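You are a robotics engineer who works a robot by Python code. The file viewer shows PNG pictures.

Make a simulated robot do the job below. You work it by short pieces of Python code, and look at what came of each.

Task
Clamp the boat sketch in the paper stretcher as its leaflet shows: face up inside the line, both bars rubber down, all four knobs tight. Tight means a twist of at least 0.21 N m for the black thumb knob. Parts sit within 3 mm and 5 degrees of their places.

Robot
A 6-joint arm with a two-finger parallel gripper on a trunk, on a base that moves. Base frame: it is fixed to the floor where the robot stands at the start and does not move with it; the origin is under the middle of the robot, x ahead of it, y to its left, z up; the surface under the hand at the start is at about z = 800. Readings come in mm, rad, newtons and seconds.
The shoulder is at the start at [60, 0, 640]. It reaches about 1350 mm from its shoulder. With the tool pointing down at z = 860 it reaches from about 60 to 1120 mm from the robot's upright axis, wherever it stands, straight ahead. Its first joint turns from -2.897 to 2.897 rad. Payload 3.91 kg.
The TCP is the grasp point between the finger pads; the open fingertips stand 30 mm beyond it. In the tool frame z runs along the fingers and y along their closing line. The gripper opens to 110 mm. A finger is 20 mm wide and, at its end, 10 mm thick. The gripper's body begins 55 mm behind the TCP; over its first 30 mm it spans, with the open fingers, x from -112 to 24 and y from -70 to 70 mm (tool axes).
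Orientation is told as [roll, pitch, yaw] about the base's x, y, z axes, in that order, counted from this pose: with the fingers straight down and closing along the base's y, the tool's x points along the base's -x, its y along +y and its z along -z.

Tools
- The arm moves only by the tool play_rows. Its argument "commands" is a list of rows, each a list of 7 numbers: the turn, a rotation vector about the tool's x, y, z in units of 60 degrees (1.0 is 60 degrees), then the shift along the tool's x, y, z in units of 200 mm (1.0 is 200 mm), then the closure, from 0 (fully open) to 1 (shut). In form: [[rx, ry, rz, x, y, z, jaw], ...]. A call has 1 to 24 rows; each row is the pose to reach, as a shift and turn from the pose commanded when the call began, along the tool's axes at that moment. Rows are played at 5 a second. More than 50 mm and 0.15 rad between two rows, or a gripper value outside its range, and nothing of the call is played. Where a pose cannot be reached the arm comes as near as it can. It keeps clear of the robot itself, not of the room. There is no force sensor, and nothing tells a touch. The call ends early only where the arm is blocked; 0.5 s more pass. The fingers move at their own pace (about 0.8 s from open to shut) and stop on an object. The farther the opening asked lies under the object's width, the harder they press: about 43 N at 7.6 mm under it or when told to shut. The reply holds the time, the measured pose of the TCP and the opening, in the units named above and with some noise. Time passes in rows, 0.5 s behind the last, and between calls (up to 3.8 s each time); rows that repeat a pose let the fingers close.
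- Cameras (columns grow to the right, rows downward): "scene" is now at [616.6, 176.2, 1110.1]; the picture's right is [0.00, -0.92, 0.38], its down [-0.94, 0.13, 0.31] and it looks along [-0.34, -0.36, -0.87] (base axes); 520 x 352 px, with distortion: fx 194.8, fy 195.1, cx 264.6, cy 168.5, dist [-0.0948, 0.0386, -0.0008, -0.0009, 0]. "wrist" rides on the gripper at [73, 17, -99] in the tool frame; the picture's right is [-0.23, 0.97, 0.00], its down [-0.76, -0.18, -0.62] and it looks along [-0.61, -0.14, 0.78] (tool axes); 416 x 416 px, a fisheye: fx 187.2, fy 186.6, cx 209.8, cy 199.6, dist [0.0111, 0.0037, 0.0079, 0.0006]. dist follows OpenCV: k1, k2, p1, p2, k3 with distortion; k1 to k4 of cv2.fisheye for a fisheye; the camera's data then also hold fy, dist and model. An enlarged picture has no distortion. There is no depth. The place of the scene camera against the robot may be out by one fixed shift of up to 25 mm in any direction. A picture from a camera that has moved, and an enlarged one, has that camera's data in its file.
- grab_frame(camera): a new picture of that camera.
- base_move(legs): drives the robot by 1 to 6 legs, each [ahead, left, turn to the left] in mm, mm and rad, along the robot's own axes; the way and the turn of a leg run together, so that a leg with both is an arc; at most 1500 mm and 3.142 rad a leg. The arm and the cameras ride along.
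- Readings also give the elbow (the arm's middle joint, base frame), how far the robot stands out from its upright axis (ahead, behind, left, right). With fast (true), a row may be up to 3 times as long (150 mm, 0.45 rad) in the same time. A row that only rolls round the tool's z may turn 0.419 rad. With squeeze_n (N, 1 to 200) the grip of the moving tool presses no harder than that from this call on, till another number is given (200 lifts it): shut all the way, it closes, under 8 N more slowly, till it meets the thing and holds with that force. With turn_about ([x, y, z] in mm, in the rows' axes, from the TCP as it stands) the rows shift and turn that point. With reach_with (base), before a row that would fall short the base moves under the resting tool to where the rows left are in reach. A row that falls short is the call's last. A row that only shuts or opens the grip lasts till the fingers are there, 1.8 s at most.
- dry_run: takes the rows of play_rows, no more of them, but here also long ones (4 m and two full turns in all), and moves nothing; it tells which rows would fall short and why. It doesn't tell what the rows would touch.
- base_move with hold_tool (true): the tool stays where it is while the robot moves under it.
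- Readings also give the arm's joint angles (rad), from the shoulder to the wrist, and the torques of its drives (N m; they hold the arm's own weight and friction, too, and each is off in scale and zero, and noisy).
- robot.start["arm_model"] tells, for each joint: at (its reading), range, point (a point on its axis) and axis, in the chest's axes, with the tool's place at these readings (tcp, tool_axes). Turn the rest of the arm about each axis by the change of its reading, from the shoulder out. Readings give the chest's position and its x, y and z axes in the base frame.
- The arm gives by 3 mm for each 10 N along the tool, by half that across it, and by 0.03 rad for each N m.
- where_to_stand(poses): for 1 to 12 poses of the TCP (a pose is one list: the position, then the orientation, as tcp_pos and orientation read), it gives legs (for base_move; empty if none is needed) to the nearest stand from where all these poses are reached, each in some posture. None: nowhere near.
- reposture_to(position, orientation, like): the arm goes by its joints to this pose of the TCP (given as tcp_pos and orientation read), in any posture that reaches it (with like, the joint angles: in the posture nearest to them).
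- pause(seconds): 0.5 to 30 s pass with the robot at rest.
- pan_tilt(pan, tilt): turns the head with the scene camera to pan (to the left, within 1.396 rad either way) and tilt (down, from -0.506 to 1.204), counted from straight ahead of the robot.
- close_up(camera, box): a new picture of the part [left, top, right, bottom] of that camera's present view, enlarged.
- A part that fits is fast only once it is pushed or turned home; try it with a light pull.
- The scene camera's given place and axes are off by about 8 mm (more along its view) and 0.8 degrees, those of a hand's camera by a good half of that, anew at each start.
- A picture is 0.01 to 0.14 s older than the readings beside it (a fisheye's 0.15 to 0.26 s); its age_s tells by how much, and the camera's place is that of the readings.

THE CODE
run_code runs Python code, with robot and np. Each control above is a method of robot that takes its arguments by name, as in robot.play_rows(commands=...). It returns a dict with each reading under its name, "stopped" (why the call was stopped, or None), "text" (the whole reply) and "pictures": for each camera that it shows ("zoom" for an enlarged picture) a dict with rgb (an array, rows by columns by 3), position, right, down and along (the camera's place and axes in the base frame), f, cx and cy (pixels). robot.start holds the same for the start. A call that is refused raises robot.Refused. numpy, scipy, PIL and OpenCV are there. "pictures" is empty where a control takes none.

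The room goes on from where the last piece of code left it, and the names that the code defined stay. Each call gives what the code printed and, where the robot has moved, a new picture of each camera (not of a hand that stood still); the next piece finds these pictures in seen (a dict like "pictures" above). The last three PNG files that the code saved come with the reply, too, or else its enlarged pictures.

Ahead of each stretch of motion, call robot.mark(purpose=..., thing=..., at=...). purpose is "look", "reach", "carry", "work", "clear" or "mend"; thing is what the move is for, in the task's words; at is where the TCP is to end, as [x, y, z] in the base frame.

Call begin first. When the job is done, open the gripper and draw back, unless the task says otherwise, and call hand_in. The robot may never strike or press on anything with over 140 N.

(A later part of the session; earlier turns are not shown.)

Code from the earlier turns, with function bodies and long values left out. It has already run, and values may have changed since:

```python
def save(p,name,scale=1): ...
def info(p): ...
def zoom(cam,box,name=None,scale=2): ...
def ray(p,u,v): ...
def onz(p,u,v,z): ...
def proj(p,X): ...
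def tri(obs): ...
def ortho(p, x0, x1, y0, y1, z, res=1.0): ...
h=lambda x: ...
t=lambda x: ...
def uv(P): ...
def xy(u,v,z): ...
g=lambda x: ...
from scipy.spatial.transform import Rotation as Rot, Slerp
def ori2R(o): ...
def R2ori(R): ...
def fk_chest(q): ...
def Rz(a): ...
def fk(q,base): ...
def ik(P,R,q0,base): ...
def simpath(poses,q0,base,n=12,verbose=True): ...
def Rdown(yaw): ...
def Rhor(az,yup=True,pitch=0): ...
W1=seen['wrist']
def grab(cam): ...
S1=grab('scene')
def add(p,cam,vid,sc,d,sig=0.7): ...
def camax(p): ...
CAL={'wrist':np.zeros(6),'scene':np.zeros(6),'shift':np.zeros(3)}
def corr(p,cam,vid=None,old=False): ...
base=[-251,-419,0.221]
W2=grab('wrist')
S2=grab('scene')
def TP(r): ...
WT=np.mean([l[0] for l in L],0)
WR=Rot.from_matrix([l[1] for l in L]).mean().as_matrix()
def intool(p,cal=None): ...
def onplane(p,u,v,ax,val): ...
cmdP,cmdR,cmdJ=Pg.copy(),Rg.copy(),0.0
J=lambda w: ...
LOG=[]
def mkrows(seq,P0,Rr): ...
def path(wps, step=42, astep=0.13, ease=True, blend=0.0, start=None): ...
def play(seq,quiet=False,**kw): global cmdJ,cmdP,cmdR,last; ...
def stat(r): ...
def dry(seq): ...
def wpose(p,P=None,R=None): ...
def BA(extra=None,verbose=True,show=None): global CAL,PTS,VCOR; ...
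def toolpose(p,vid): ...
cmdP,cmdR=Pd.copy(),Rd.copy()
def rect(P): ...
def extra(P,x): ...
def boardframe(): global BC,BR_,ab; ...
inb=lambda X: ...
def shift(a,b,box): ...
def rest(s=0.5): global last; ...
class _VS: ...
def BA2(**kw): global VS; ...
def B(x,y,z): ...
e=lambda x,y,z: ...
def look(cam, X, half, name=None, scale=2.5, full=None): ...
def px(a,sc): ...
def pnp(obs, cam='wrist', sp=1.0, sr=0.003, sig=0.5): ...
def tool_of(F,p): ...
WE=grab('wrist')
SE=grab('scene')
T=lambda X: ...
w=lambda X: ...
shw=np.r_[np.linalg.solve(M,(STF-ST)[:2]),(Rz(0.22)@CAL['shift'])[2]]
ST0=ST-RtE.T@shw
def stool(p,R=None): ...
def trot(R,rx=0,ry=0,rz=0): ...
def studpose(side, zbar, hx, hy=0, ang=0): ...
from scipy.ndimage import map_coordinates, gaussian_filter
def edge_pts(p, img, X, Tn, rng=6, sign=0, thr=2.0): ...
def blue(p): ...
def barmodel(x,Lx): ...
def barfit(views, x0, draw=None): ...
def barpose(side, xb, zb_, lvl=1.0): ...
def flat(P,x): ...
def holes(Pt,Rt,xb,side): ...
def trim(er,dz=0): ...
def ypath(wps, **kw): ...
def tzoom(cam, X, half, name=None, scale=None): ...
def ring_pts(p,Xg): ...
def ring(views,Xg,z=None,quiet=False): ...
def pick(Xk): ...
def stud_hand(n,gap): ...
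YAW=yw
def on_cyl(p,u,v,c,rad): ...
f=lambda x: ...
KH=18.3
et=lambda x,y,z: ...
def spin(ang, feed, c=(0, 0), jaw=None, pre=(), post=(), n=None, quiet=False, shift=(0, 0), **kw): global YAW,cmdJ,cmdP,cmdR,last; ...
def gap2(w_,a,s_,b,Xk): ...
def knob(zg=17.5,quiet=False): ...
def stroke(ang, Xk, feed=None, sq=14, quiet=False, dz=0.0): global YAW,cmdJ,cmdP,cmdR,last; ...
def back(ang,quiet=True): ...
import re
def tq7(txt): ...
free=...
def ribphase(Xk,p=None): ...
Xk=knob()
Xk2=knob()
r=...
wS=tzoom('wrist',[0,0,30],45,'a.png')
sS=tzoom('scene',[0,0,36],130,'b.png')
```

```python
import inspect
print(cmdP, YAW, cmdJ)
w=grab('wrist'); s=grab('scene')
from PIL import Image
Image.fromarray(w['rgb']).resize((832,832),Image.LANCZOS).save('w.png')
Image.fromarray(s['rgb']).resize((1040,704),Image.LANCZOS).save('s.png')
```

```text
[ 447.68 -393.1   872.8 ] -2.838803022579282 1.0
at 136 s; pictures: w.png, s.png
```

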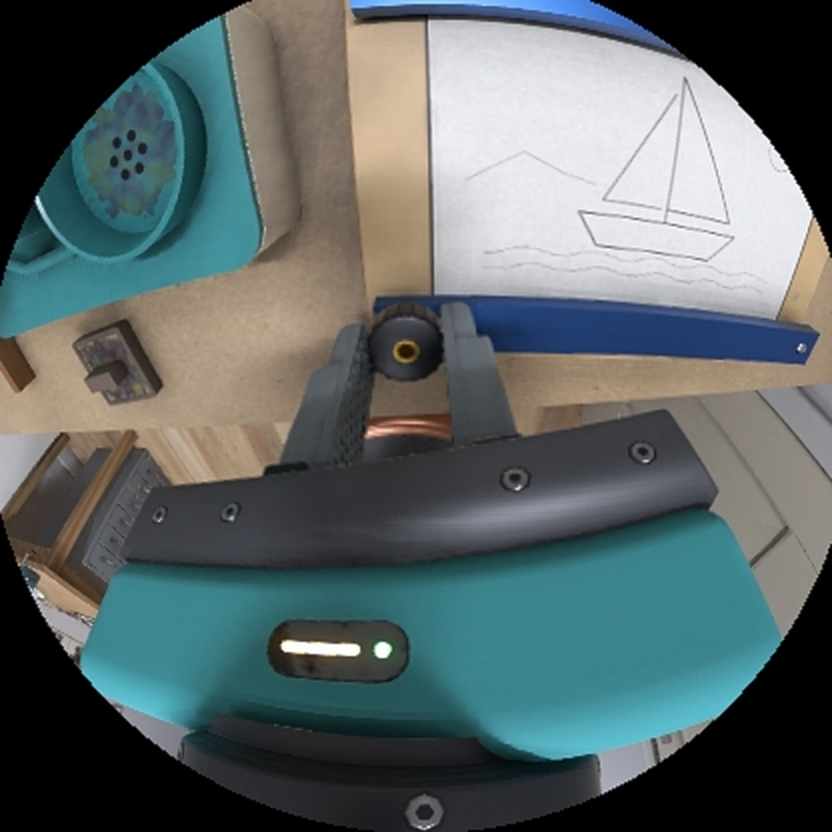

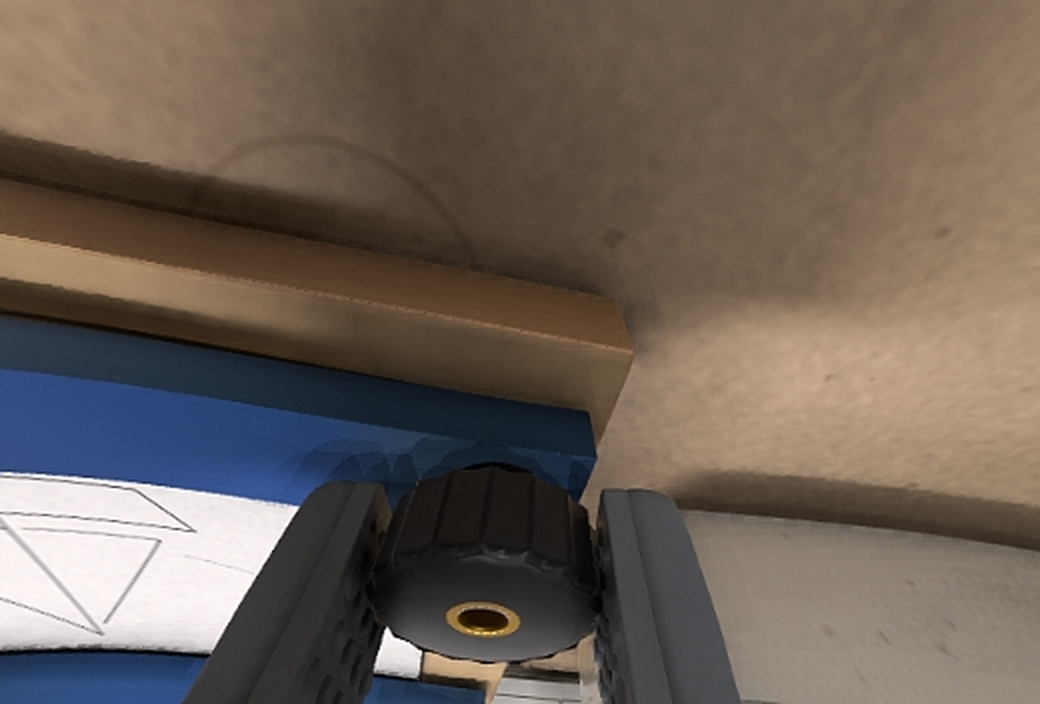

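```python
z1=zoom('wrist',[375,150,416,191],'z1.png',2)
z2=zoom('scene',[0,80,200,215],'z2.png',2)
z3=zoom('scene',[180,150,340,258],'z3.png',2)
```

```text
at 136 s; pictures: z1.png, z2.png, z3.png
```

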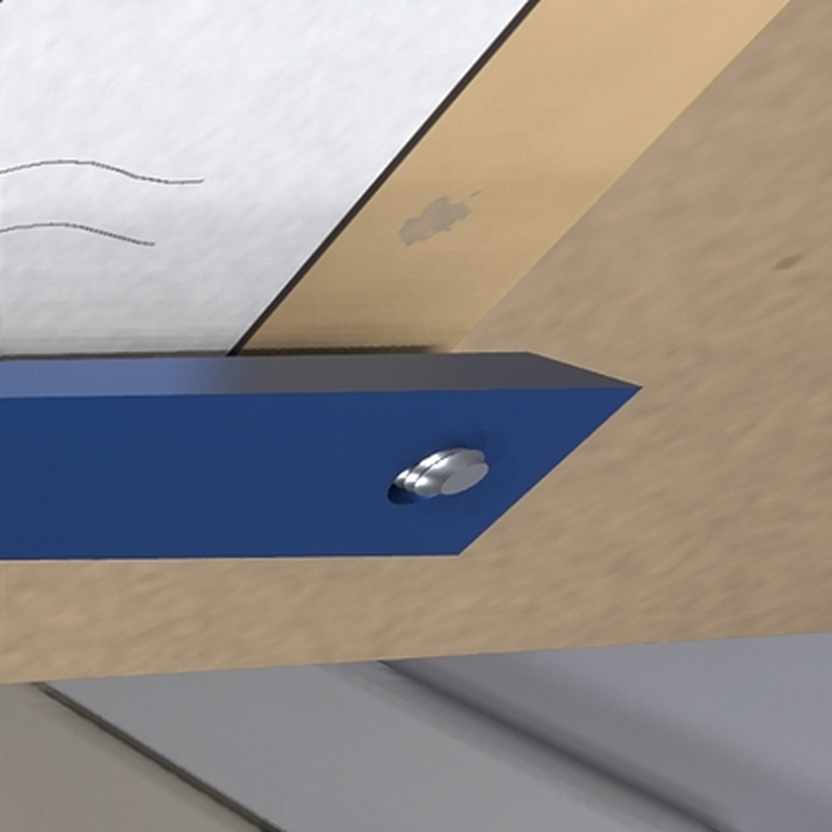

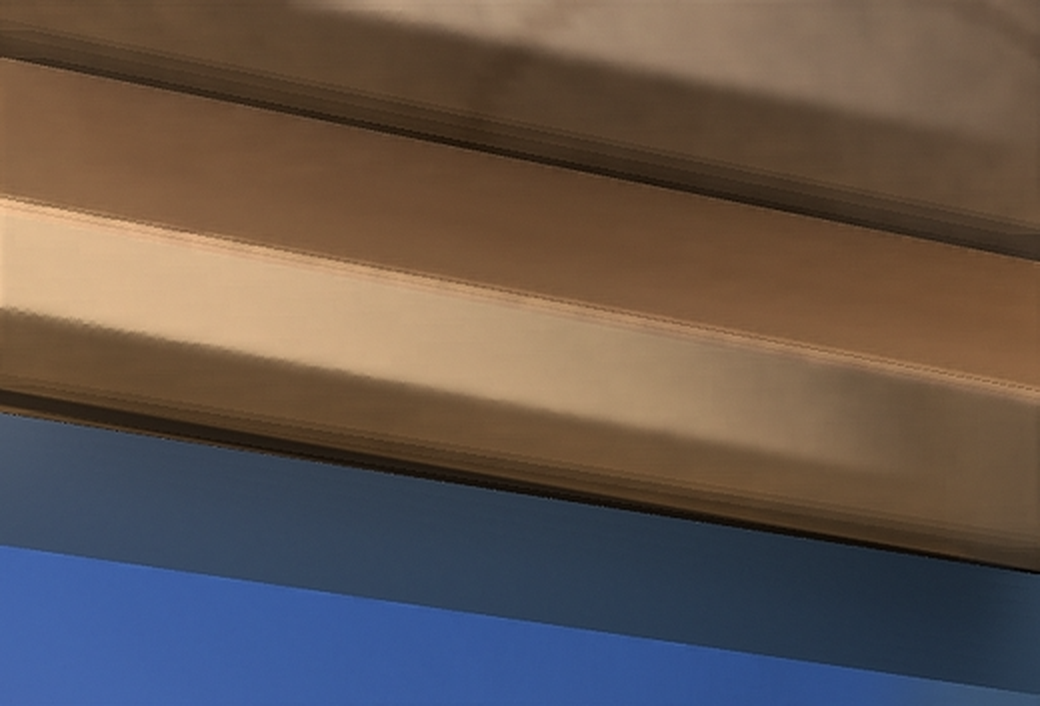

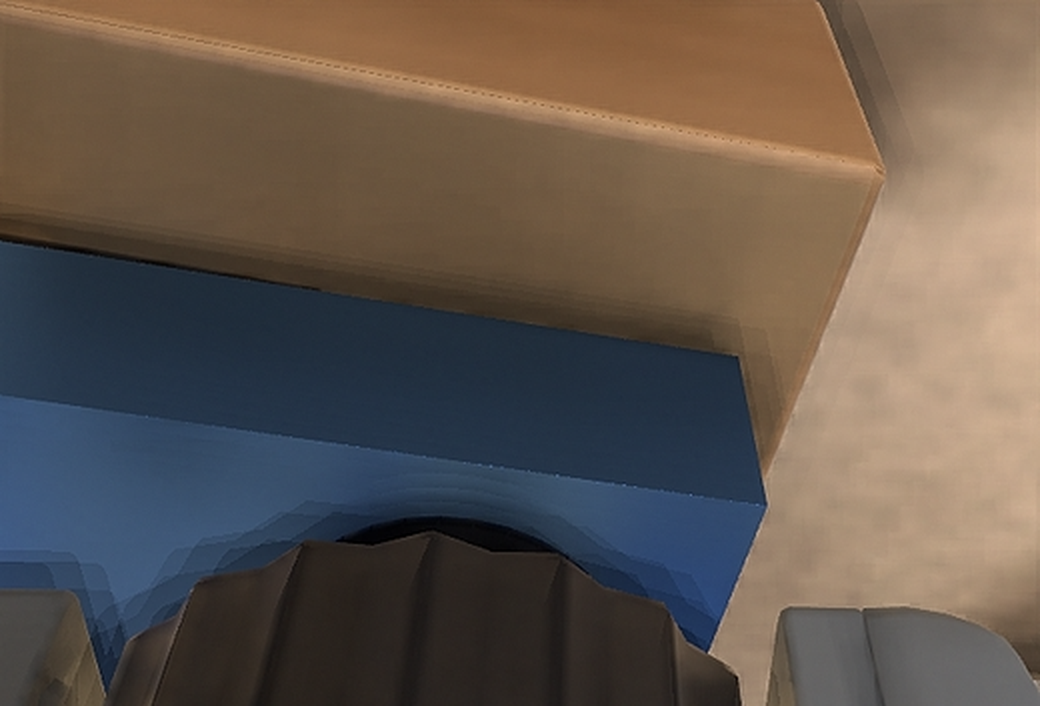

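```python
c=wpose(z1)
def z_for(px,py,target):
    # the height where this ray passes over the given xy
    o,d=ray(c,px,py); t=((target[:2]-o[:2])@d[:2])/(d[:2]@d[:2]); X=o+d*t; return X, np.linalg.norm(X[:2]-target[:2])
T=onplane(c,h(463),h(477),2,PTS['tNR'][2]); print('tip',uv(T),'known',uv(PTS['tNR']))
print('hole',z_for(h(418),h(486),T))
# bar corners (top)
for p in [(641,387),(459,553)]:
    for zz in (837.8,840,842,844):
        print(p,zz,inb(onplane(c,h(p[0]),h(p[1]),2,zz))-inb(T))
print(inb(T),inb(PTS['tNL']))
cs=stool(z3); 
def tb(X): return cmdP+cmdR@X
for p in [(766,505),(739,357),(320,290),(0,240),(0,395),(882,175)]:
    print(p,[np.round(inb(tb(onplane(cs,h(p[0]),h(p[1]),2,zz))),1) for zz in (35.5,45.5,48.5)])
```

```text
tip [ 353.51 -688.1   845.47] known [ 355.46 -690.12  845.47]
hole (array([ 468.58, -613.29,  843.44]), np.float64(2.3184933717851592))
(641, 387) 837.8 [  6.84 -22.88  -7.67]
(641, 387) 840 [  7.92 -18.97  -5.47]
(641, 387) 842 [  8.91 -15.41  -3.47]
(641, 387) 844 [  9.9  -11.85  -1.47]
(459, 553) 837.8 [-15.63 -22.81  -7.67]
(459, 553) 840 [-14.18 -18.89  -5.47]
(459, 553) 842 [-12.85 -15.34  -3.47]
(459, 553) 844 [-11.53 -11.78  -1.47]
[ -67.77 -109.75   20.92] [-65.68 111.59  20.91]
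(766, 505) [array([-77.8, 125. ,  12.7]), array([-67.7, 129.2,   2.7]), array([-64.7, 130.5,  -0.3])]
(739, 357) [array([-86.2, 121.5,  12.7]), array([-78.1, 124.8,   2.7]), array([-75.7, 125.7,  -0.3])]
(320, 290) [array([-85.9, 103.4,  12.7]), array([-77.8, 102.3,   2.7]), array([-75.4, 101.9,  -0.3])]
(0, 240) [array([-85.7,  90.1,  12.7]), array([-77.5,  85.7,   2.7]), array([-75. ,  84.4,  -0.3])]
(0, 395) [array([-77. ,  89.8,  12.7]), array([-66.6,  85.4,   2.7]), array([-63.5,  84. ,  -0.3])]
(882, 175) [array([-96.2, 124.5,  12.7]), array([-90.6, 128.5,   2.7]), array([-89. , 129.7,  -0.3])]
at 136 s; pictures: none, as the robot has not moved
```

```python
robot.mark(purpose='mend',thing='black thumb knob',at=(cmdP+[0,0,0.45]).tolist())
r=spin(-2.8,-0.45,jaw=1.0)
rest()
W=grab('wrist'); S=grab('scene')
Xk=knob()
print(YAW)
z1=look('scene',PTS['tNR'],45,'z1.png',2,full=S)
z2=tzoom('scene',[0,0,30],90,'z2.png')
```

```text
t 138.0 tcp [ 371.85 -467.22  872.9 ] err [ 1.67 -0.41 -0.35] rot err mrad [ 1.96 -1.08 -0.2 ] open 28.4 q [0.197, 0.108, 0.0, 1.812, 0.002, 1.218, 0.061] tq [-0.4, -22.27, -0.91, -17.03, -0.14, 0.11, 0.38]
ring [ 0.32 -0.06 17.02] r [4.52 4.56] res 0.026
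-0.03880302257928214
Traceback (most recent call last):
  File "code99", line 7, in <module>
    z1=look('scene',PTS['tNR'],45,'z1.png',2,full=S)
  File "code48", line 10, in look
    return zoom(cam,np.round(box),name,scale)
  File "code4", line 3, in zoom
    r=robot.close_up(camera=cam,box=[int(b) for b in box]); z=r['pictures']['zoom']
Refused: 256310 is not a number from 0 to 520
at 139 s; pictures: scene, wrist, 334_zoom.png, 335_zoom.png
```

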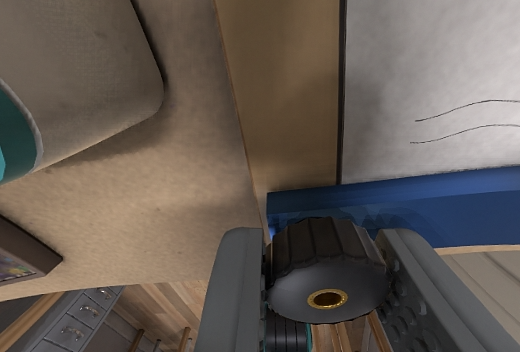

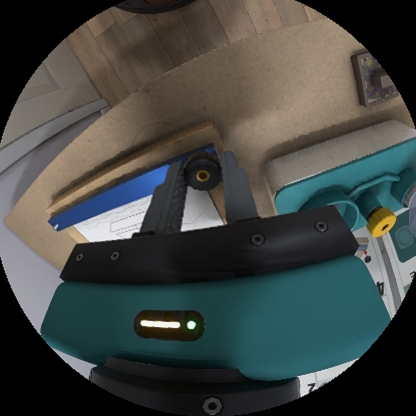

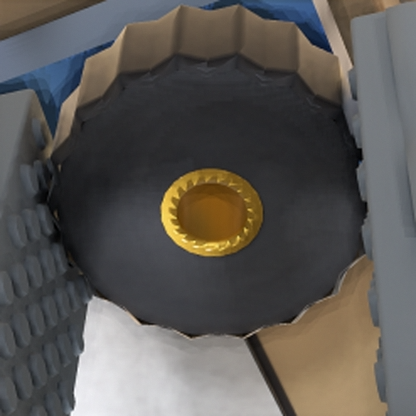

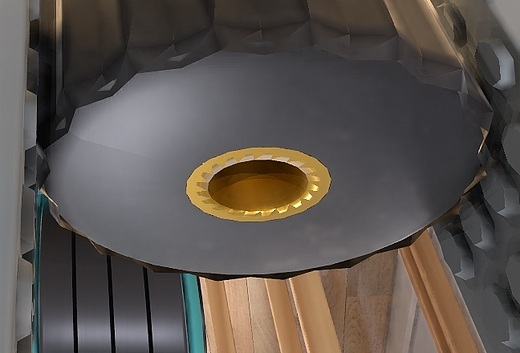

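```python
z1=zoom('wrist',[38,198,80,240],'z1.png',2)
z2=zoom('wrist',[90,130,230,270],'z2.png',2)
```

```text
at 139 s; pictures: z1.png, z2.png
```

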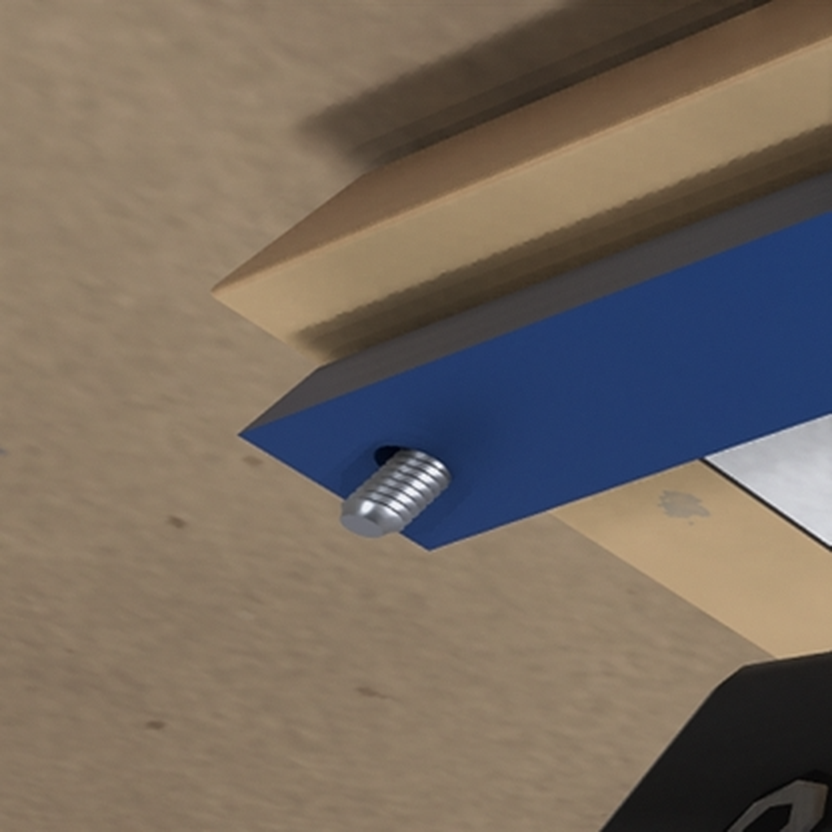

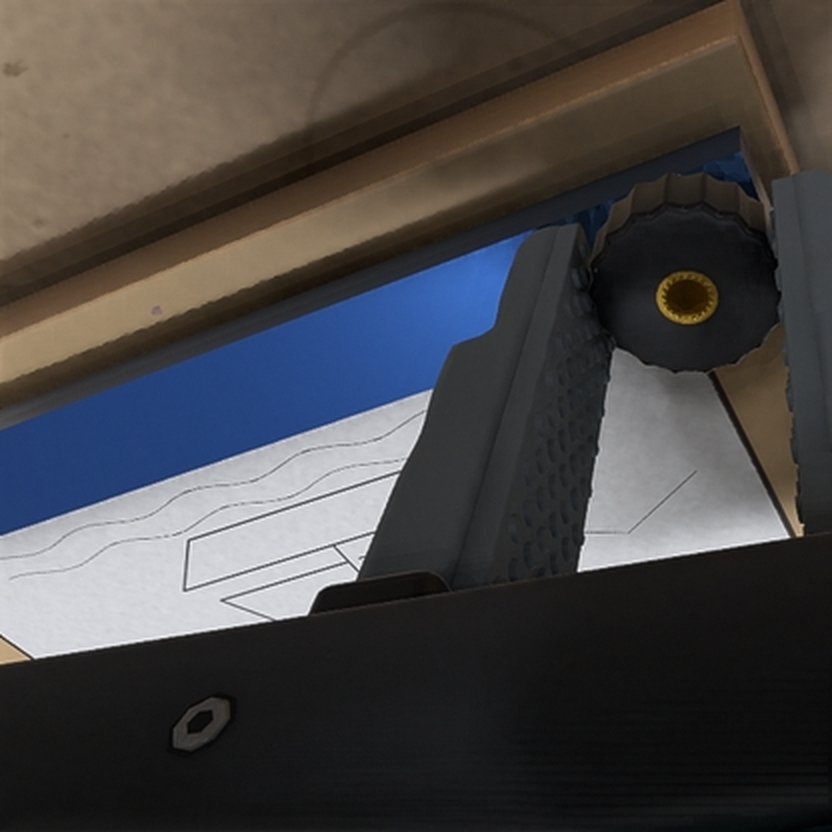

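```python
print(uv(PTS['k1']),uv(PTS['k3']),uv(PTS['k4']))
Hk=PTS['k1']+[0,0,60]
for y in (0.6,1.0,1.4):
    q,er=ik(Hk,Rdown(y),[0.9,0.5,0,1.2,0,1.2,0],base); print(y,q,er)
for n in ('FL','NR','FR'):
    qs,_=ik(stud_hand(n,24),Rdown(0),[0.2,0.1,0,1.7,0,1.2,0],base); print(n,qs,qs[6]+2.85)
```

```text
[513.57 245.43 817.5 ] [ 665.64 -881.8   817.45] [ 691.57 -761.35  817.42]
0.6 [-0.63  0.76  0.    0.82  0.    1.57  0.25] 4.277935412189594e-13
1.0 [-0.63  0.76  0.    0.82  0.    1.57 -0.15] 2.5558849255494753e-13
1.4 [-0.63  0.76  0.    0.82  0.    1.57 -0.55] 1.7554768480614355e-13
FL [ 0.18  0.32  0.    1.48 -0.    1.34  0.04] 2.8865404848376572
NR [ 0.52  0.19  0.    1.65 -0.    1.3  -0.3 ] 2.547759271385628
FR [ 0.46  0.4   0.    1.36 -0.    1.38 -0.24] 2.6121671959607857
at 139 s; pictures: none, as the robot has not moved
```

```python
robot.mark(purpose='clear',thing='black thumb knob',at=(cmdP+[0,0,50]).tolist())
P0=cmdP.copy(); y0=YAW
seq=[(P0,cmdR.copy(),J(44))]
wp=[(P0+[0,0,45],y0,J(44)),(xy(352,-420,965),y0+0.12,J(44)),(xy(352,-170,965),0.45,J(44)),(xy(490,200,915),1.1,J(44)),(Hk,1.2,J(44))]
cj=cmdJ; cmdJ=J(44); rest_seq=ypath(wp,step=47,astep=0.147,blend=1); cmdJ=cj
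seq+=rest_seq
print(len(seq)); print(dry(seq))
robot.mark(purpose='reach',thing='black thumb knob',at=Hk.tolist())
r=play(seq,squeeze_n=200); YAW=1.2
rest()
W=grab('wrist'); S=grab('scene')
a=tzoom('wrist',[0,0,60],25,'z1.png'); b=tzoom('scene',[0,0,60],50,'z2.png')
Xk=ring([a,b],[0,0,60])
```

```text
21
every row is in reach
t 144.3 tcp [513.58 244.41 879.1 ] err [ 0.01 -1.02  1.6 ] rot err mrad [-3.89 -1.7  -5.  ] open 43.9 q [-0.627, 0.749, 0.0, 0.819, -0.005, 1.571, -0.349] tq [0.11, -46.84, -0.74, -17.23, -0.29, 0.04, 0.34]
ring [-1.03  1.66 60.34] r [4.51 4.57] res 0.097
at 145 s; pictures: scene, wrist, z1.png, z2.png
```

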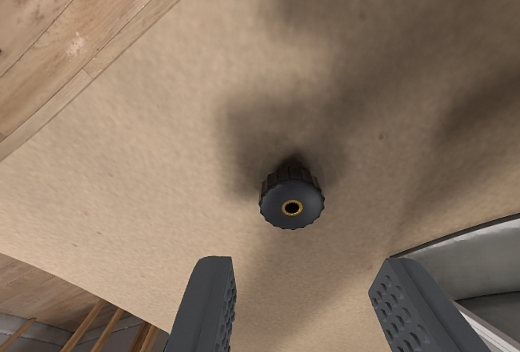

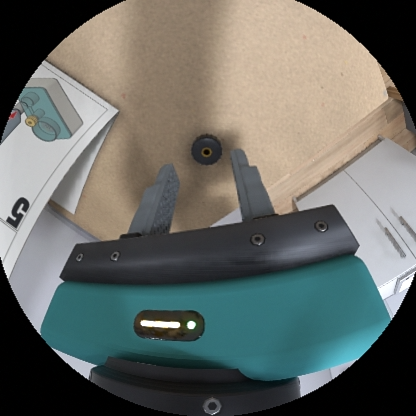

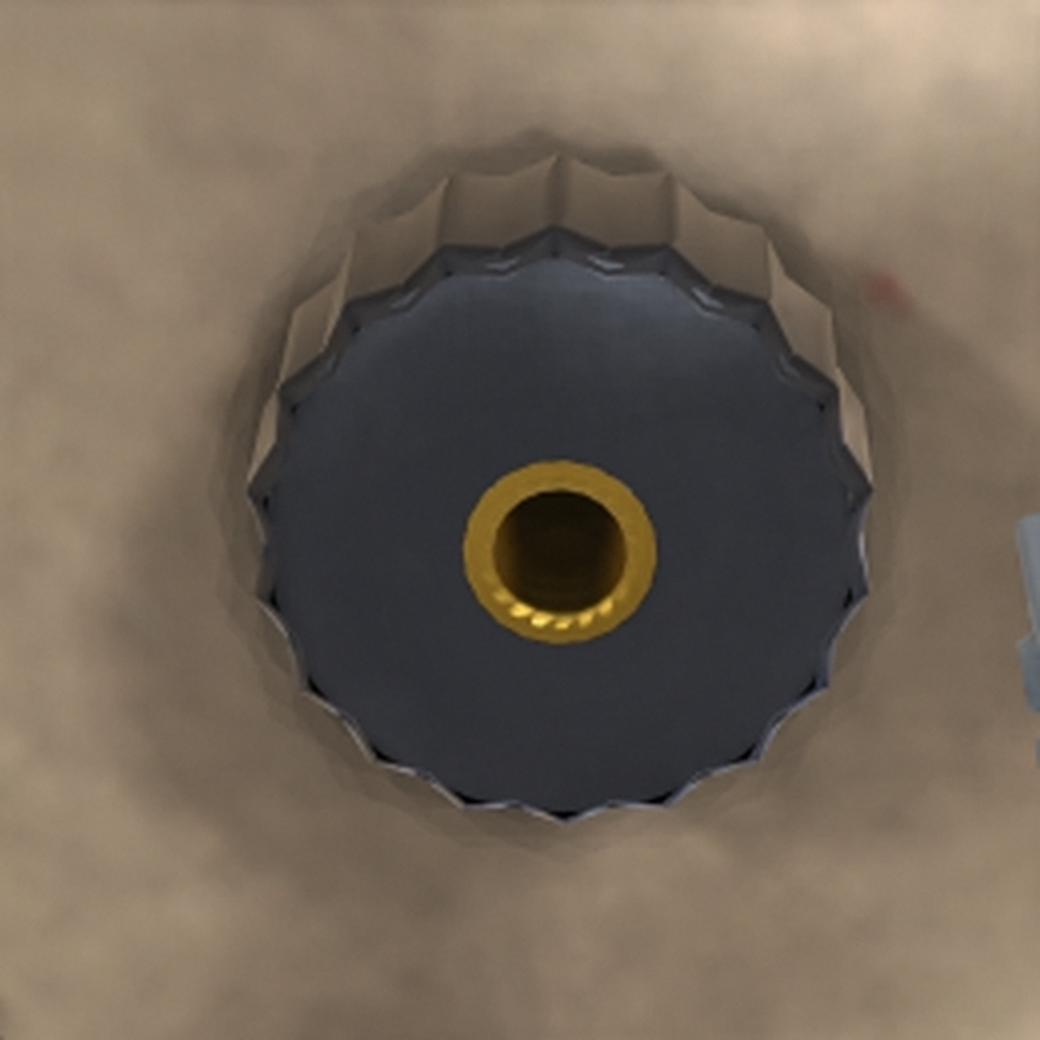

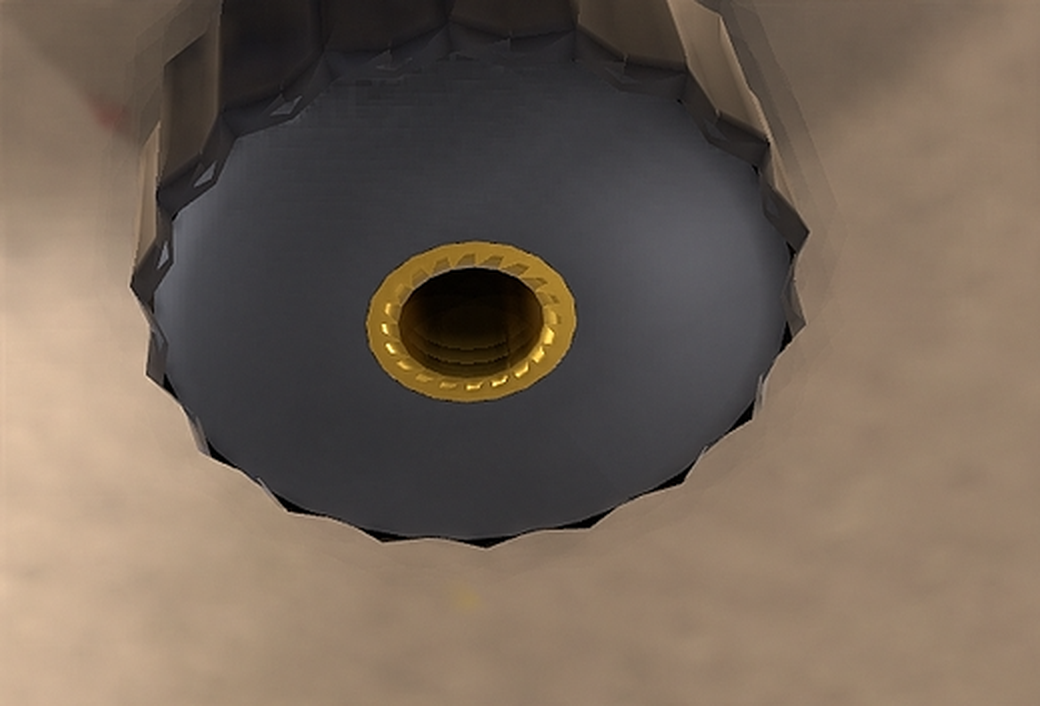

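```python
Pk=pick(Xk)
Hs=stud_hand('FL',24); qs,_=ik(Hs,Rdown(0),[0.2,0.1,0,1.7,0,1.2,0],base); yw=qs[6]+2.85
robot.mark(purpose='carry',thing='black thumb knob',at=Hs.tolist())
seq=ypath([(Pk+[0,0,40],YAW,1.0),(xy(470,170,925),1.35,1.0),(xy(352,-170,965),2.0,1.0),(xy(352,-400,965),2.5,1.0),(xy(470,-476,945),yw-0.04,1.0),(Hs,yw,1.0)])
print(len(seq),dry(seq))
r=play(seq); YAW=yw
rest()
W=grab('wrist'); S=grab('scene')
Xk=knob(18)
print('ST0',ST0)
Xt=cmdR.T@(PTS['tFL']-cmdP); print(Xt)
s1=tzoom('scene',Xt,45,'z1.png'); w1=tzoom('wrist',Xt,30,'z2.png')
```

```text
t 146.3 tcp [512.48 246.74 835.6 ] err [-0.21 -0.43  0.44] rot err mrad [-0.89 -5.02 -5.  ] open 28.1 q [-0.628, 0.742, 0.0, 0.911, -0.003, 1.484, -0.347] tq [-0.08, -46.35, -1.32, -17.99, -0.2, 0.1, 0.36]
24 every row is in reach
t 152.6 tcp [ 501.18 -476.49  901.5 ] err [-0.49 -0.16 -2.06] rot err mrad [0.   0.   0.46] open 28.1 q [0.182, 0.311, 0.0, 1.489, 0.002, 1.34, -2.85] tq [-0.52, -32.0, -0.93, -17.14, -0.08, 0.28, 0.37]
ring [-0.08 -0.04 17.51] r [4.57 4.69] res 0.065
ST0 [-51.33   4.33 -11.64]
[ 0.  0. 58.]
at 153 s; pictures: scene, wrist, z1.png, z2.png
```

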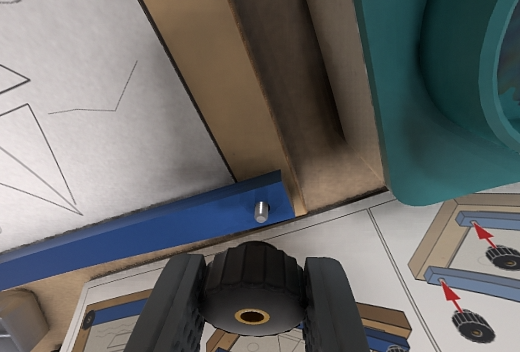

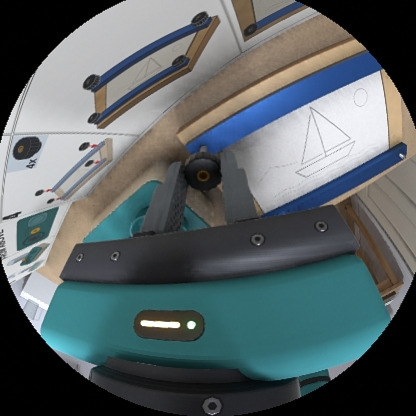

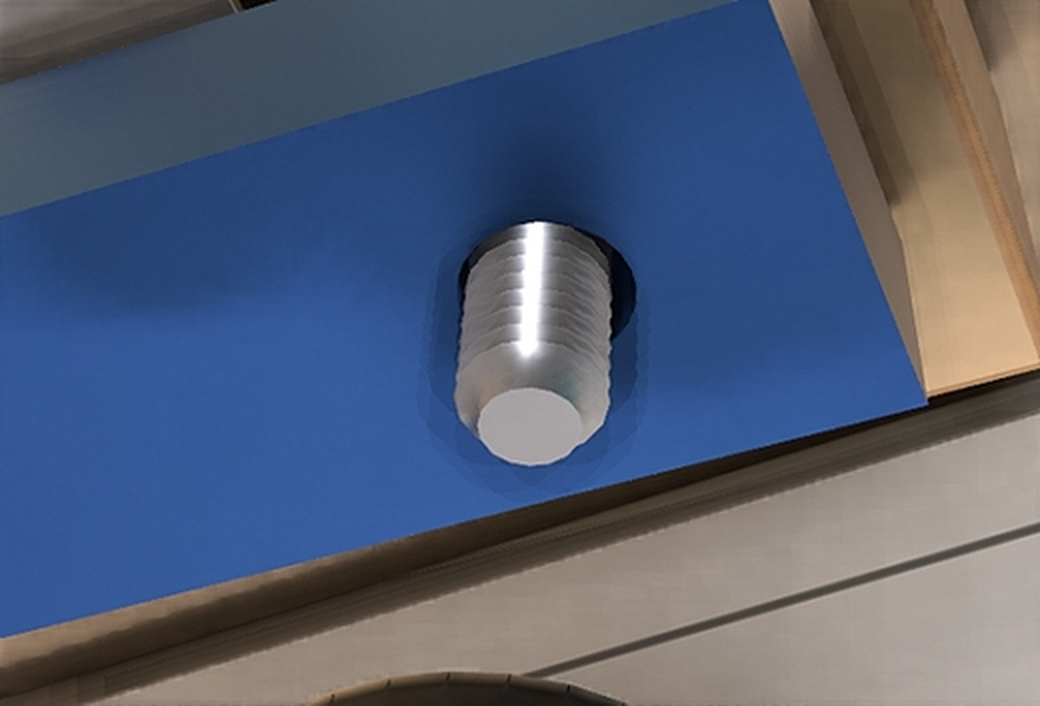

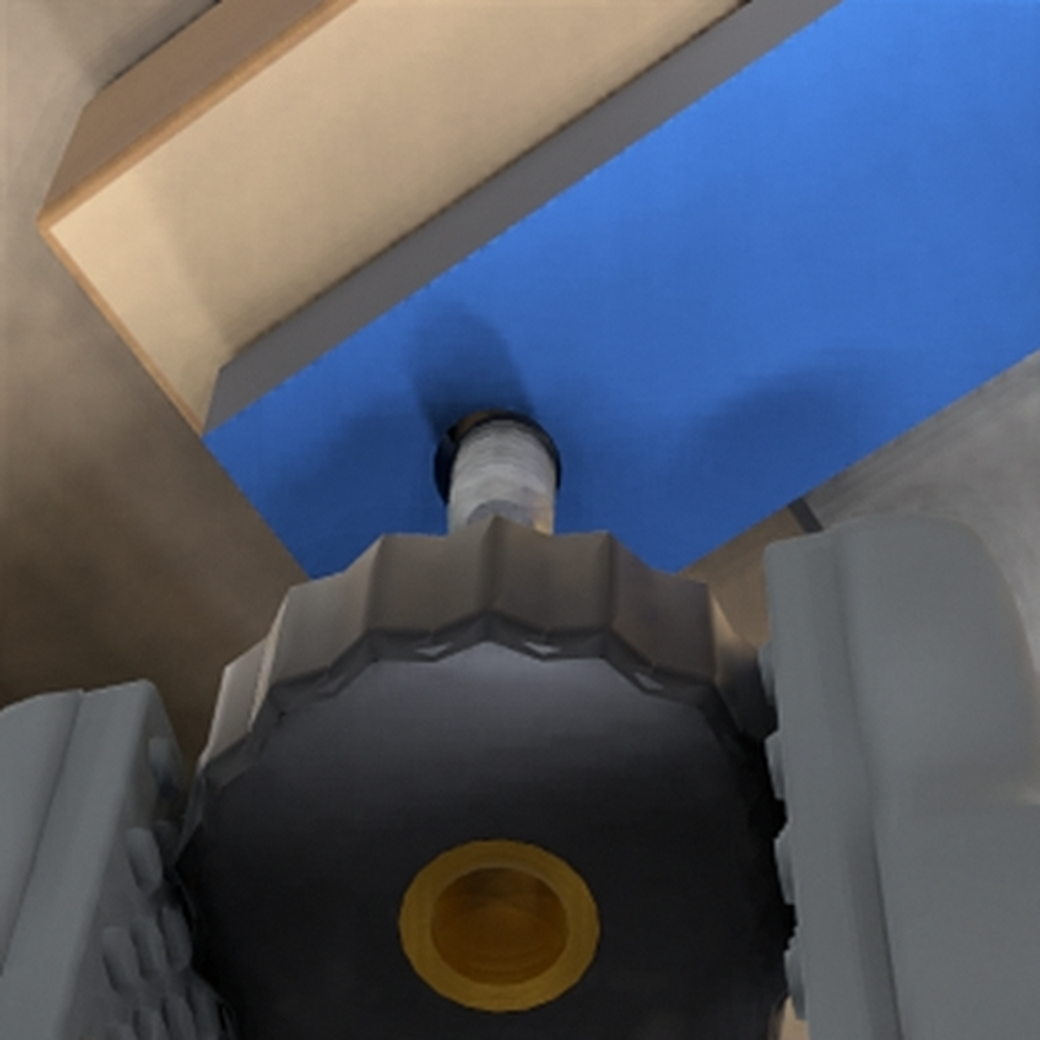

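```python
def mid2(pa,a,pb,b):
    o1,d1=ray(pa,*a); o2,d2=ray(pb,*b); t=np.linalg.lstsq(np.c_[d1,-d2],o2-o1,rcond=None)[0]; A=o1+d1*t[0]; B_=o2+d2*t[1]; return (A+B_)/2,np.linalg.norm(A-B_)
C,er=mid2(s1,(h(927),h(404)),w1,(g(203),g(436))); print('bar corner',C,er)
C2,er=mid2(s1,(h(1040),h(366)),w1,(g(42),g(222))); print('board corner~',C2,er)
zt=C[2]-7.8
T=onplane(s1,h(530),h(426),2,zt); print('tip',T)
print('wrist stud base',onplane(w1,g(504),g(470),2,C[2]))
a=zoom('scene',[400,180,520,262],'z1.png',2)
b=zoom('wrist',[20,125,125,230],'z2.png',2.5)
```

```text
bar corner [  8.08 -16.61  63.59] 0.31564932234216464
board corner~ [ 17.84 -24.54  76.5 ] 0.7357924153281972
tip [ 2.09 -0.23 55.79]
wrist stud base [ 2.24 -0.66 63.59]
at 153 s; pictures: z1.png, z2.png
```

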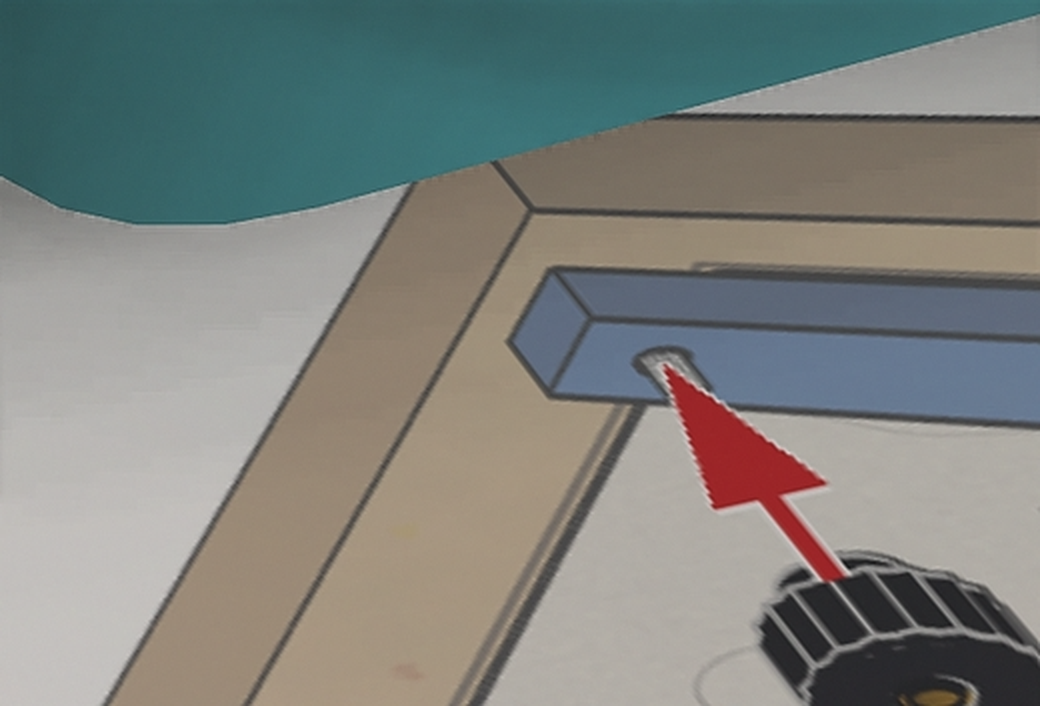

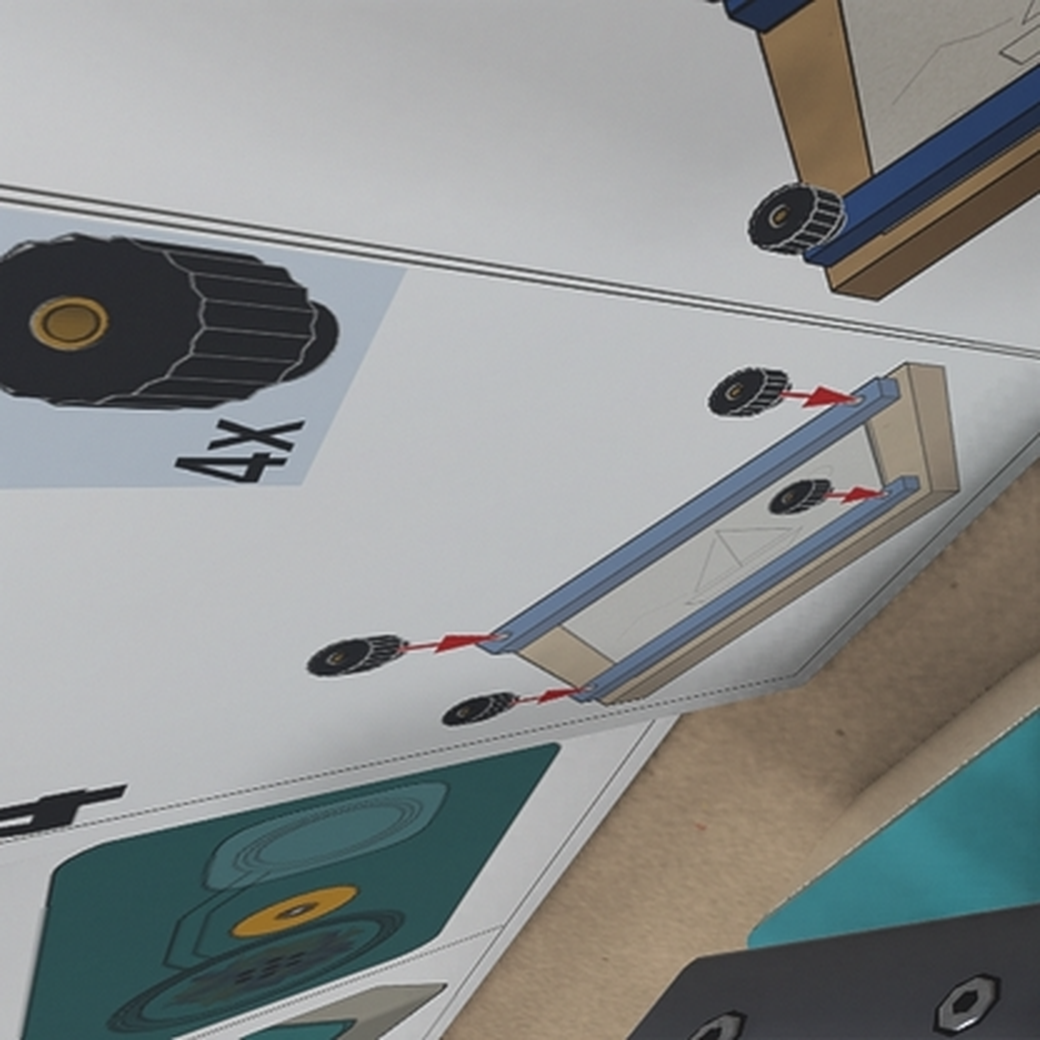

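```python
sa=stool(a); wb=intool(b)
for pa,pb in [((667,365),(886,493)),((532,210),(925,492))]:
    X,er=mid2(sa,(h(pa[0]),h(pa[1])),wb,(g(pb[0]),g(pb[1]))); U=uv(cmdP+cmdR@X); print(U,er,'model u',552+0.568*(U[2]-805))
X,er=mid2(stool(S),(474,331),wb,(g(733),g(392))); U=uv(cmdP+cmdR@X); print(U,er,'model u',552+0.568*(U[2]-805))
print(robot.start['text'][:3000])
```

```text
[ 565.33 -379.02  833.82] 0.002166875205638396 model u 568.3684693923306
[ 560.85 -378.47  824.29] 1.2685095834825781 model u 562.9573695685464
[ 585.78 -407.91  869.54] 0.9895524756723487 model u 588.6595395091388
t: 0.0
tcp_pos: [550.7, 224.6, 1097.6]
orientation: [0.0, 0.001, 0.0]
opening: 109.9
joint angles: [-0.431, -0.093, 0.0, 1.62, 0.0, 1.613, 0.431]
joint torques: [-0.31, -14.19, -0.52, -17.99, -0.18, 0.06, 0.3]
elbow: [52.2, -0.1, 1236.4]
robot x, y, heading: [1.0, -1.6, -0.005]
stands out: [666.0, 305.0, 305.0, 305.0]
chest position: [60.8, 0.8, 638.7]
chest axes: [[1.0, 0.0, -0.0024], [0.0, 1.0, -0.0007], [0.0024, 0.0007, 1.0]]
head pan, tilt: [-0.389, 0.342]
at 153 s; pictures: none, as the robot has not moved
```

```python
import linecache
ks=[k for k in linecache.cache if k.startswith('code')]
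def fld(txt,name): 
    m=re.search(re.escape(name)+r': \[(.*?)\]',txt); return np.array([float(x) for x in m.group(1).split(',')]) if m else None
for t in LOG:
    P=fld(t,'tcp_pos'); o=fld(t,'orientation'); so=fld(t,'stands out'); b=fld(t,'robot x, y, heading'); pt=fld(t,'head pan, tilt')
    if P is None or so is None: continue
    R=Rot.from_euler('xyz',o).as_matrix()@Rdown(0); hd=np.array([np.cos(b[2]),np.sin(b[2]),0]); lf=np.array([-hd[1],hd[0],0]); d=P-[b[0],b[1],0]
    s=f"pt {pt} ahead dir {np.round(R.T@hd,2)} sup {so[0]-d@hd:.0f}"
    if so[2]>310: s+=f" | left dir {np.round(R.T@lf,2)} sup {so[2]-d@lf:.0f}"
    if so[3]>310: s+=f" | right dir {np.round(R.T@-lf,2)} sup {so[3]+d@lf:.0f}"
    print(s, 'open',re.search(r'opening: ([\d.]+)',t).group(1))
```

```text
pt [ 0.35 -0.1 ] ahead dir [0.03 0.   1.  ] sup 33 | left dir [ 1.   -0.   -0.03] sup 106 open 14.1
pt [ 0.35 -0.1 ] ahead dir [ 0.03 -0.    1.  ] sup 33 | left dir [ 1.    0.   -0.03] sup 106 open 0.0
pt [ 0.35 -0.1 ] ahead dir [ 0.03 -0.    1.  ] sup 33 | left dir [ 1.    0.   -0.03] sup 107 open 0.0
pt [ 0.35 -0.1 ] ahead dir [0.11 0.   0.99] sup 34 | right dir [-0.99  0.    0.11] sup 126 open 0.0
pt [ 0.35 -0.1 ] ahead dir [0.11 0.   0.99] sup 34 | right dir [-0.99  0.    0.11] sup 127 open 0.0
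pt [ 0.35 -0.1 ] ahead dir [0.11 0.   0.99] sup 35 | right dir [-0.99  0.    0.11] sup 126 open 8.0
pt [ 0.35 -0.1 ] ahead dir [0.11 0.   0.99] sup 35 | right dir [-0.99  0.    0.11] sup 126 open 19.9
pt [ 0.35 -0.1 ] ahead dir [0.11 0.   0.99] sup 35 | right dir [-0.99  0.    0.11] sup 127 open 76.6
pt [ 0.35 -0.1 ] ahead dir [-0.99  0.1   0.  ] sup 144 open 76.5
pt [ 0.35 -0.1 ] ahead dir [-0.99  0.11 -0.  ] sup 143 open 76.6
pt [ 0.35 -0.1 ] ahead dir [-0.99  0.11 -0.  ] sup 144 open 76.6
pt [ 0.35 -0.1 ] ahead dir [-0.99  0.11 -0.  ] sup 144 open 76.6
pt [ 0.35 -0.1 ] ahead dir [-0.99  0.11  0.  ] sup 144 open 76.6
pt [0.03 0.52] ahead dir [-0.06  1.   -0.  ] sup 64 | left dir [ 1.    0.06 -0.  ] sup 106 open 40.0
pt [0.03 0.52] ahead dir [-0.05  1.    0.  ] sup 68 | left dir [1.   0.05 0.  ] sup 104 open 21.6
pt [0.03 0.52] ahead dir [-0.05  1.    0.  ] sup 64 | left dir [1.   0.05 0.  ] sup 105 open 21.6
pt [0.03 0.52] ahead dir [ 0.11  0.99 -0.  ] sup 62 | right dir [-0.99  0.11  0.01] sup 109 open 21.2
pt [0.03 0.52] ahead dir [ 0.12  0.99 -0.  ] sup 62 | right dir [-0.99  0.12  0.  ] sup 108 open 21.2
pt [0.03 0.52] ahead dir [ 0.12  0.99 -0.  ] sup 63 | right dir [-0.99  0.12  0.  ] sup 109 open 21.2
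pt [0.03 0.52] ahead dir [ 0.12  0.99 -0.  ] sup 63 | right dir [-0.99  0.12  0.01] sup 108 open 40.2
pt [0.03 0.52] ahead dir [-1.    0.07  0.  ] sup 113 | left dir [ 0.07  1.   -0.  ] sup 63 open 38.8
pt [0.03 0.52] ahead dir [-1.    0.08  0.  ] sup 114 | left dir [0.08 1.   0.  ] sup 63 open 21.3
pt [0.03 0.52] ahead dir [ 0.11  0.99 -0.  ] sup 66 | right dir [-0.99  0.11  0.  ] sup 109 open 21.6
pt [0.03 0.52] ahead dir [ 0.11  0.99 -0.01] sup 66 | right dir [-0.99  0.11  0.  ] sup 109 open 21.6
pt [0.03 0.52] ahead dir [ 0.12  0.99 -0.01] sup 69 | right dir [-0.99  0.12  0.  ] sup 109 open 21.6
pt [0.03 0.52] ahead dir [ 0.12  0.99 -0.  ] sup 63 | right dir [-0.99  0.12  0.  ] sup 109 open 45.2
pt [0.03 0.52] ahead dir [-0.81 -0.59 -0.  ] sup 111 | left dir [-0.59  0.81  0.  ] sup 96 open 44.4
pt [0.03 0.52] ahead dir [-0.81 -0.59  0.  ] sup 111 | left dir [-0.59  0.81  0.  ] sup 96 open 28.1
pt [0.03 0.52] ahead dir [ 0.88 -0.48  0.  ] sup 85 open 28.1
pt [0.03 0.52] ahead dir [ 0.88 -0.48  0.  ] sup 86 open 28.1
pt [0.03 0.52] ahead dir [ 0.88 -0.48  0.  ] sup 86 open 28.1
pt [0.03 0.52] ahead dir [ 0.88 -0.48  0.  ] sup 85 open 28.1
pt [0.03 0.52] ahead dir [1.   0.08 0.  ] sup 104 open 28.6
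pt [0.03 0.52] ahead dir [ 0.88 -0.47 -0.01] sup 87 open 36.8
pt [0.03 0.52] ahead dir [1.   0.07 0.  ] sup 104 open 28.3
pt [0.03 0.52] ahead dir [ 0.88 -0.47  0.  ] sup 85 open 37.2
pt [0.03 0.52] ahead dir [ 1.    0.07 -0.  ] sup 105 open 28.3
pt [0.03 0.52] ahead dir [ 0.88 -0.47  0.  ] sup 85 open 37.2
pt [0.03 0.52] ahead dir [ 0.28  0.96 -0.  ] sup 64 open 28.0
pt [0.03 0.52] ahead dir [ 0.64  0.77 -0.  ] sup 89 open 28.0
pt [0.03 0.52] ahead dir [0.89 0.45 0.  ] sup 100 open 28.0
pt [0.03 0.52] ahead dir [1.   0.06 0.  ] sup 104 open 28.0
pt [0.03 0.52] ahead dir [-0.97 -0.22 -0.  ] sup 118 open 37.4
pt [0.03 0.52] ahead dir [-0.82  0.57 -0.  ] sup 113 open 28.4
pt [0.03 0.52] ahead dir [-0.53  0.85 -0.  ] sup 91 open 28.4
pt [0.03 0.52] ahead dir [-0.15  0.99  0.  ] sup 61 open 28.4
pt [0.03 0.52] ahead dir [0.25 0.97 0.  ] sup 62 open 28.4
pt [0.03 0.52] ahead dir [0.62 0.79 0.  ] sup 86 open 28.4
pt [0.03 0.52] ahead dir [0.88 0.47 0.  ] sup 99 open 28.4
pt [0.03 0.52] ahead dir [1.   0.08 0.  ] sup 103 open 28.4
pt [0.03 0.52] ahead dir [-0.97  0.26  0.  ] sup 117 open 28.4
pt [0.03 0.52] ahead dir [-0.56 -0.83  0.  ] sup 91 | left dir [-0.83  0.56 -0.  ] sup 114 open 43.9
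pt [0.03 0.52] ahead dir [-0.56 -0.83  0.  ] sup 91 | left dir [-0.83  0.56 -0.  ] sup 113 open 28.1
pt [0.03 0.52] ahead dir [ 0.89 -0.46  0.  ] sup 86 open 28.1
at 153 s; pictures: none, as the robot has not moved
```

```python
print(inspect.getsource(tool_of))
def rel(Sx,Wx):
    A=camax(Wx); Rt=A@WR.T; Pt=np.array(Wx['position'])-Rt@WT
    return Rt.T@(np.array(Sx['position'])-Pt), Rt.T@camax(Sx)
prs=[(robot.start['pictures']['scene'],robot.start['pictures']['wrist']),(S1,W1),(S2,W2),(SE,WE),(S,W)]
HP=[rel(*p) for p in prs]
for p,A in HP: print(p,'along',np.round(A[:,2],3),'right',np.round(A[:,0],3))
M=[];y=[]
for p,A in HP: M.append(np.c_[np.eye(3),A]); y.append(p)
x,res,_,sv=np.linalg.lstsq(np.vstack(M),np.hstack(y),rcond=None); print(x,res,sv)
print(shw, CAL)
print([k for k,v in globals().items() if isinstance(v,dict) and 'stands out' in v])
```

```text
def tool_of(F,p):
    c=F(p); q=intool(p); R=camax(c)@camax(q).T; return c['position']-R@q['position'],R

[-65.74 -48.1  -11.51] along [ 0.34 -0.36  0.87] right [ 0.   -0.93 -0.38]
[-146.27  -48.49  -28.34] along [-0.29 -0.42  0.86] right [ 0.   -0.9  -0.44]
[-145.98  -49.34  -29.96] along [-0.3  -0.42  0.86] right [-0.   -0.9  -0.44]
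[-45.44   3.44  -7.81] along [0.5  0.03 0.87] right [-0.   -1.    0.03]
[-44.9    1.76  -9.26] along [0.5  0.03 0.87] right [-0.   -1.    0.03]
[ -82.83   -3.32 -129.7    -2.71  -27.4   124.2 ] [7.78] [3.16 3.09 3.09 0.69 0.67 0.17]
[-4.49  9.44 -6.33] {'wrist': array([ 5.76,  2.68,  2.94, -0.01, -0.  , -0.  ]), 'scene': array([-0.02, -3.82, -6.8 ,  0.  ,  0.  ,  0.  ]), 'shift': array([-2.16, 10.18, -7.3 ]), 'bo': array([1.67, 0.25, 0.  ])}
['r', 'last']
at 153 s; pictures: none, as the robot has not moved
```

```python
T=np.array([2.15,-0.35,55.79]); off=T-C   # stud tip from the bar's corner, tool axes
robot.mark(purpose='carry',thing='black thumb knob',at=(PTS['tFL']+[0,0,30]).tolist())
Pc,Rc=cmdP.copy(),cmdR.copy()
d=np.array([T[0]-Xk[0],T[1]-Xk[1],0]); dz=T[2]-(Xk[2]+KH)-1.8
r=play([(Pc+Rc@(d+[0,0,dz*0.55]),Rc,1.0),(Pc+Rc@(d+[0,0,dz]),Rc,1.0)])
rest()
W=grab('wrist'); S=grab('scene')
Xk=knob(17.5)
Cp=C-d-[0,0,dz]; print('expected corner',Cp)
s2=tzoom('scene',Cp,60,'z1.png'); w2=tzoom('wrist',Cp+[-4,8,0],30,'z2.png')
```

```text
t 153.8 tcp [ 503.37 -477.3   885.1 ] err [-0.45 -0.31 -0.27] rot err mrad [0.   0.   0.46] open 28.1 q [0.182, 0.319, 0.0, 1.506, 0.002, 1.312, -2.85] tq [0.43, -31.34, -1.49, -17.57, -0.18, 0.11, 0.26]
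ring [-0.14 -0.06 17.6 ] r [4.58 4.4 ] res 0.064
expected corner [  5.85 -16.3   45.41]
at 154 s; pictures: scene, wrist, z1.png, z2.png
```

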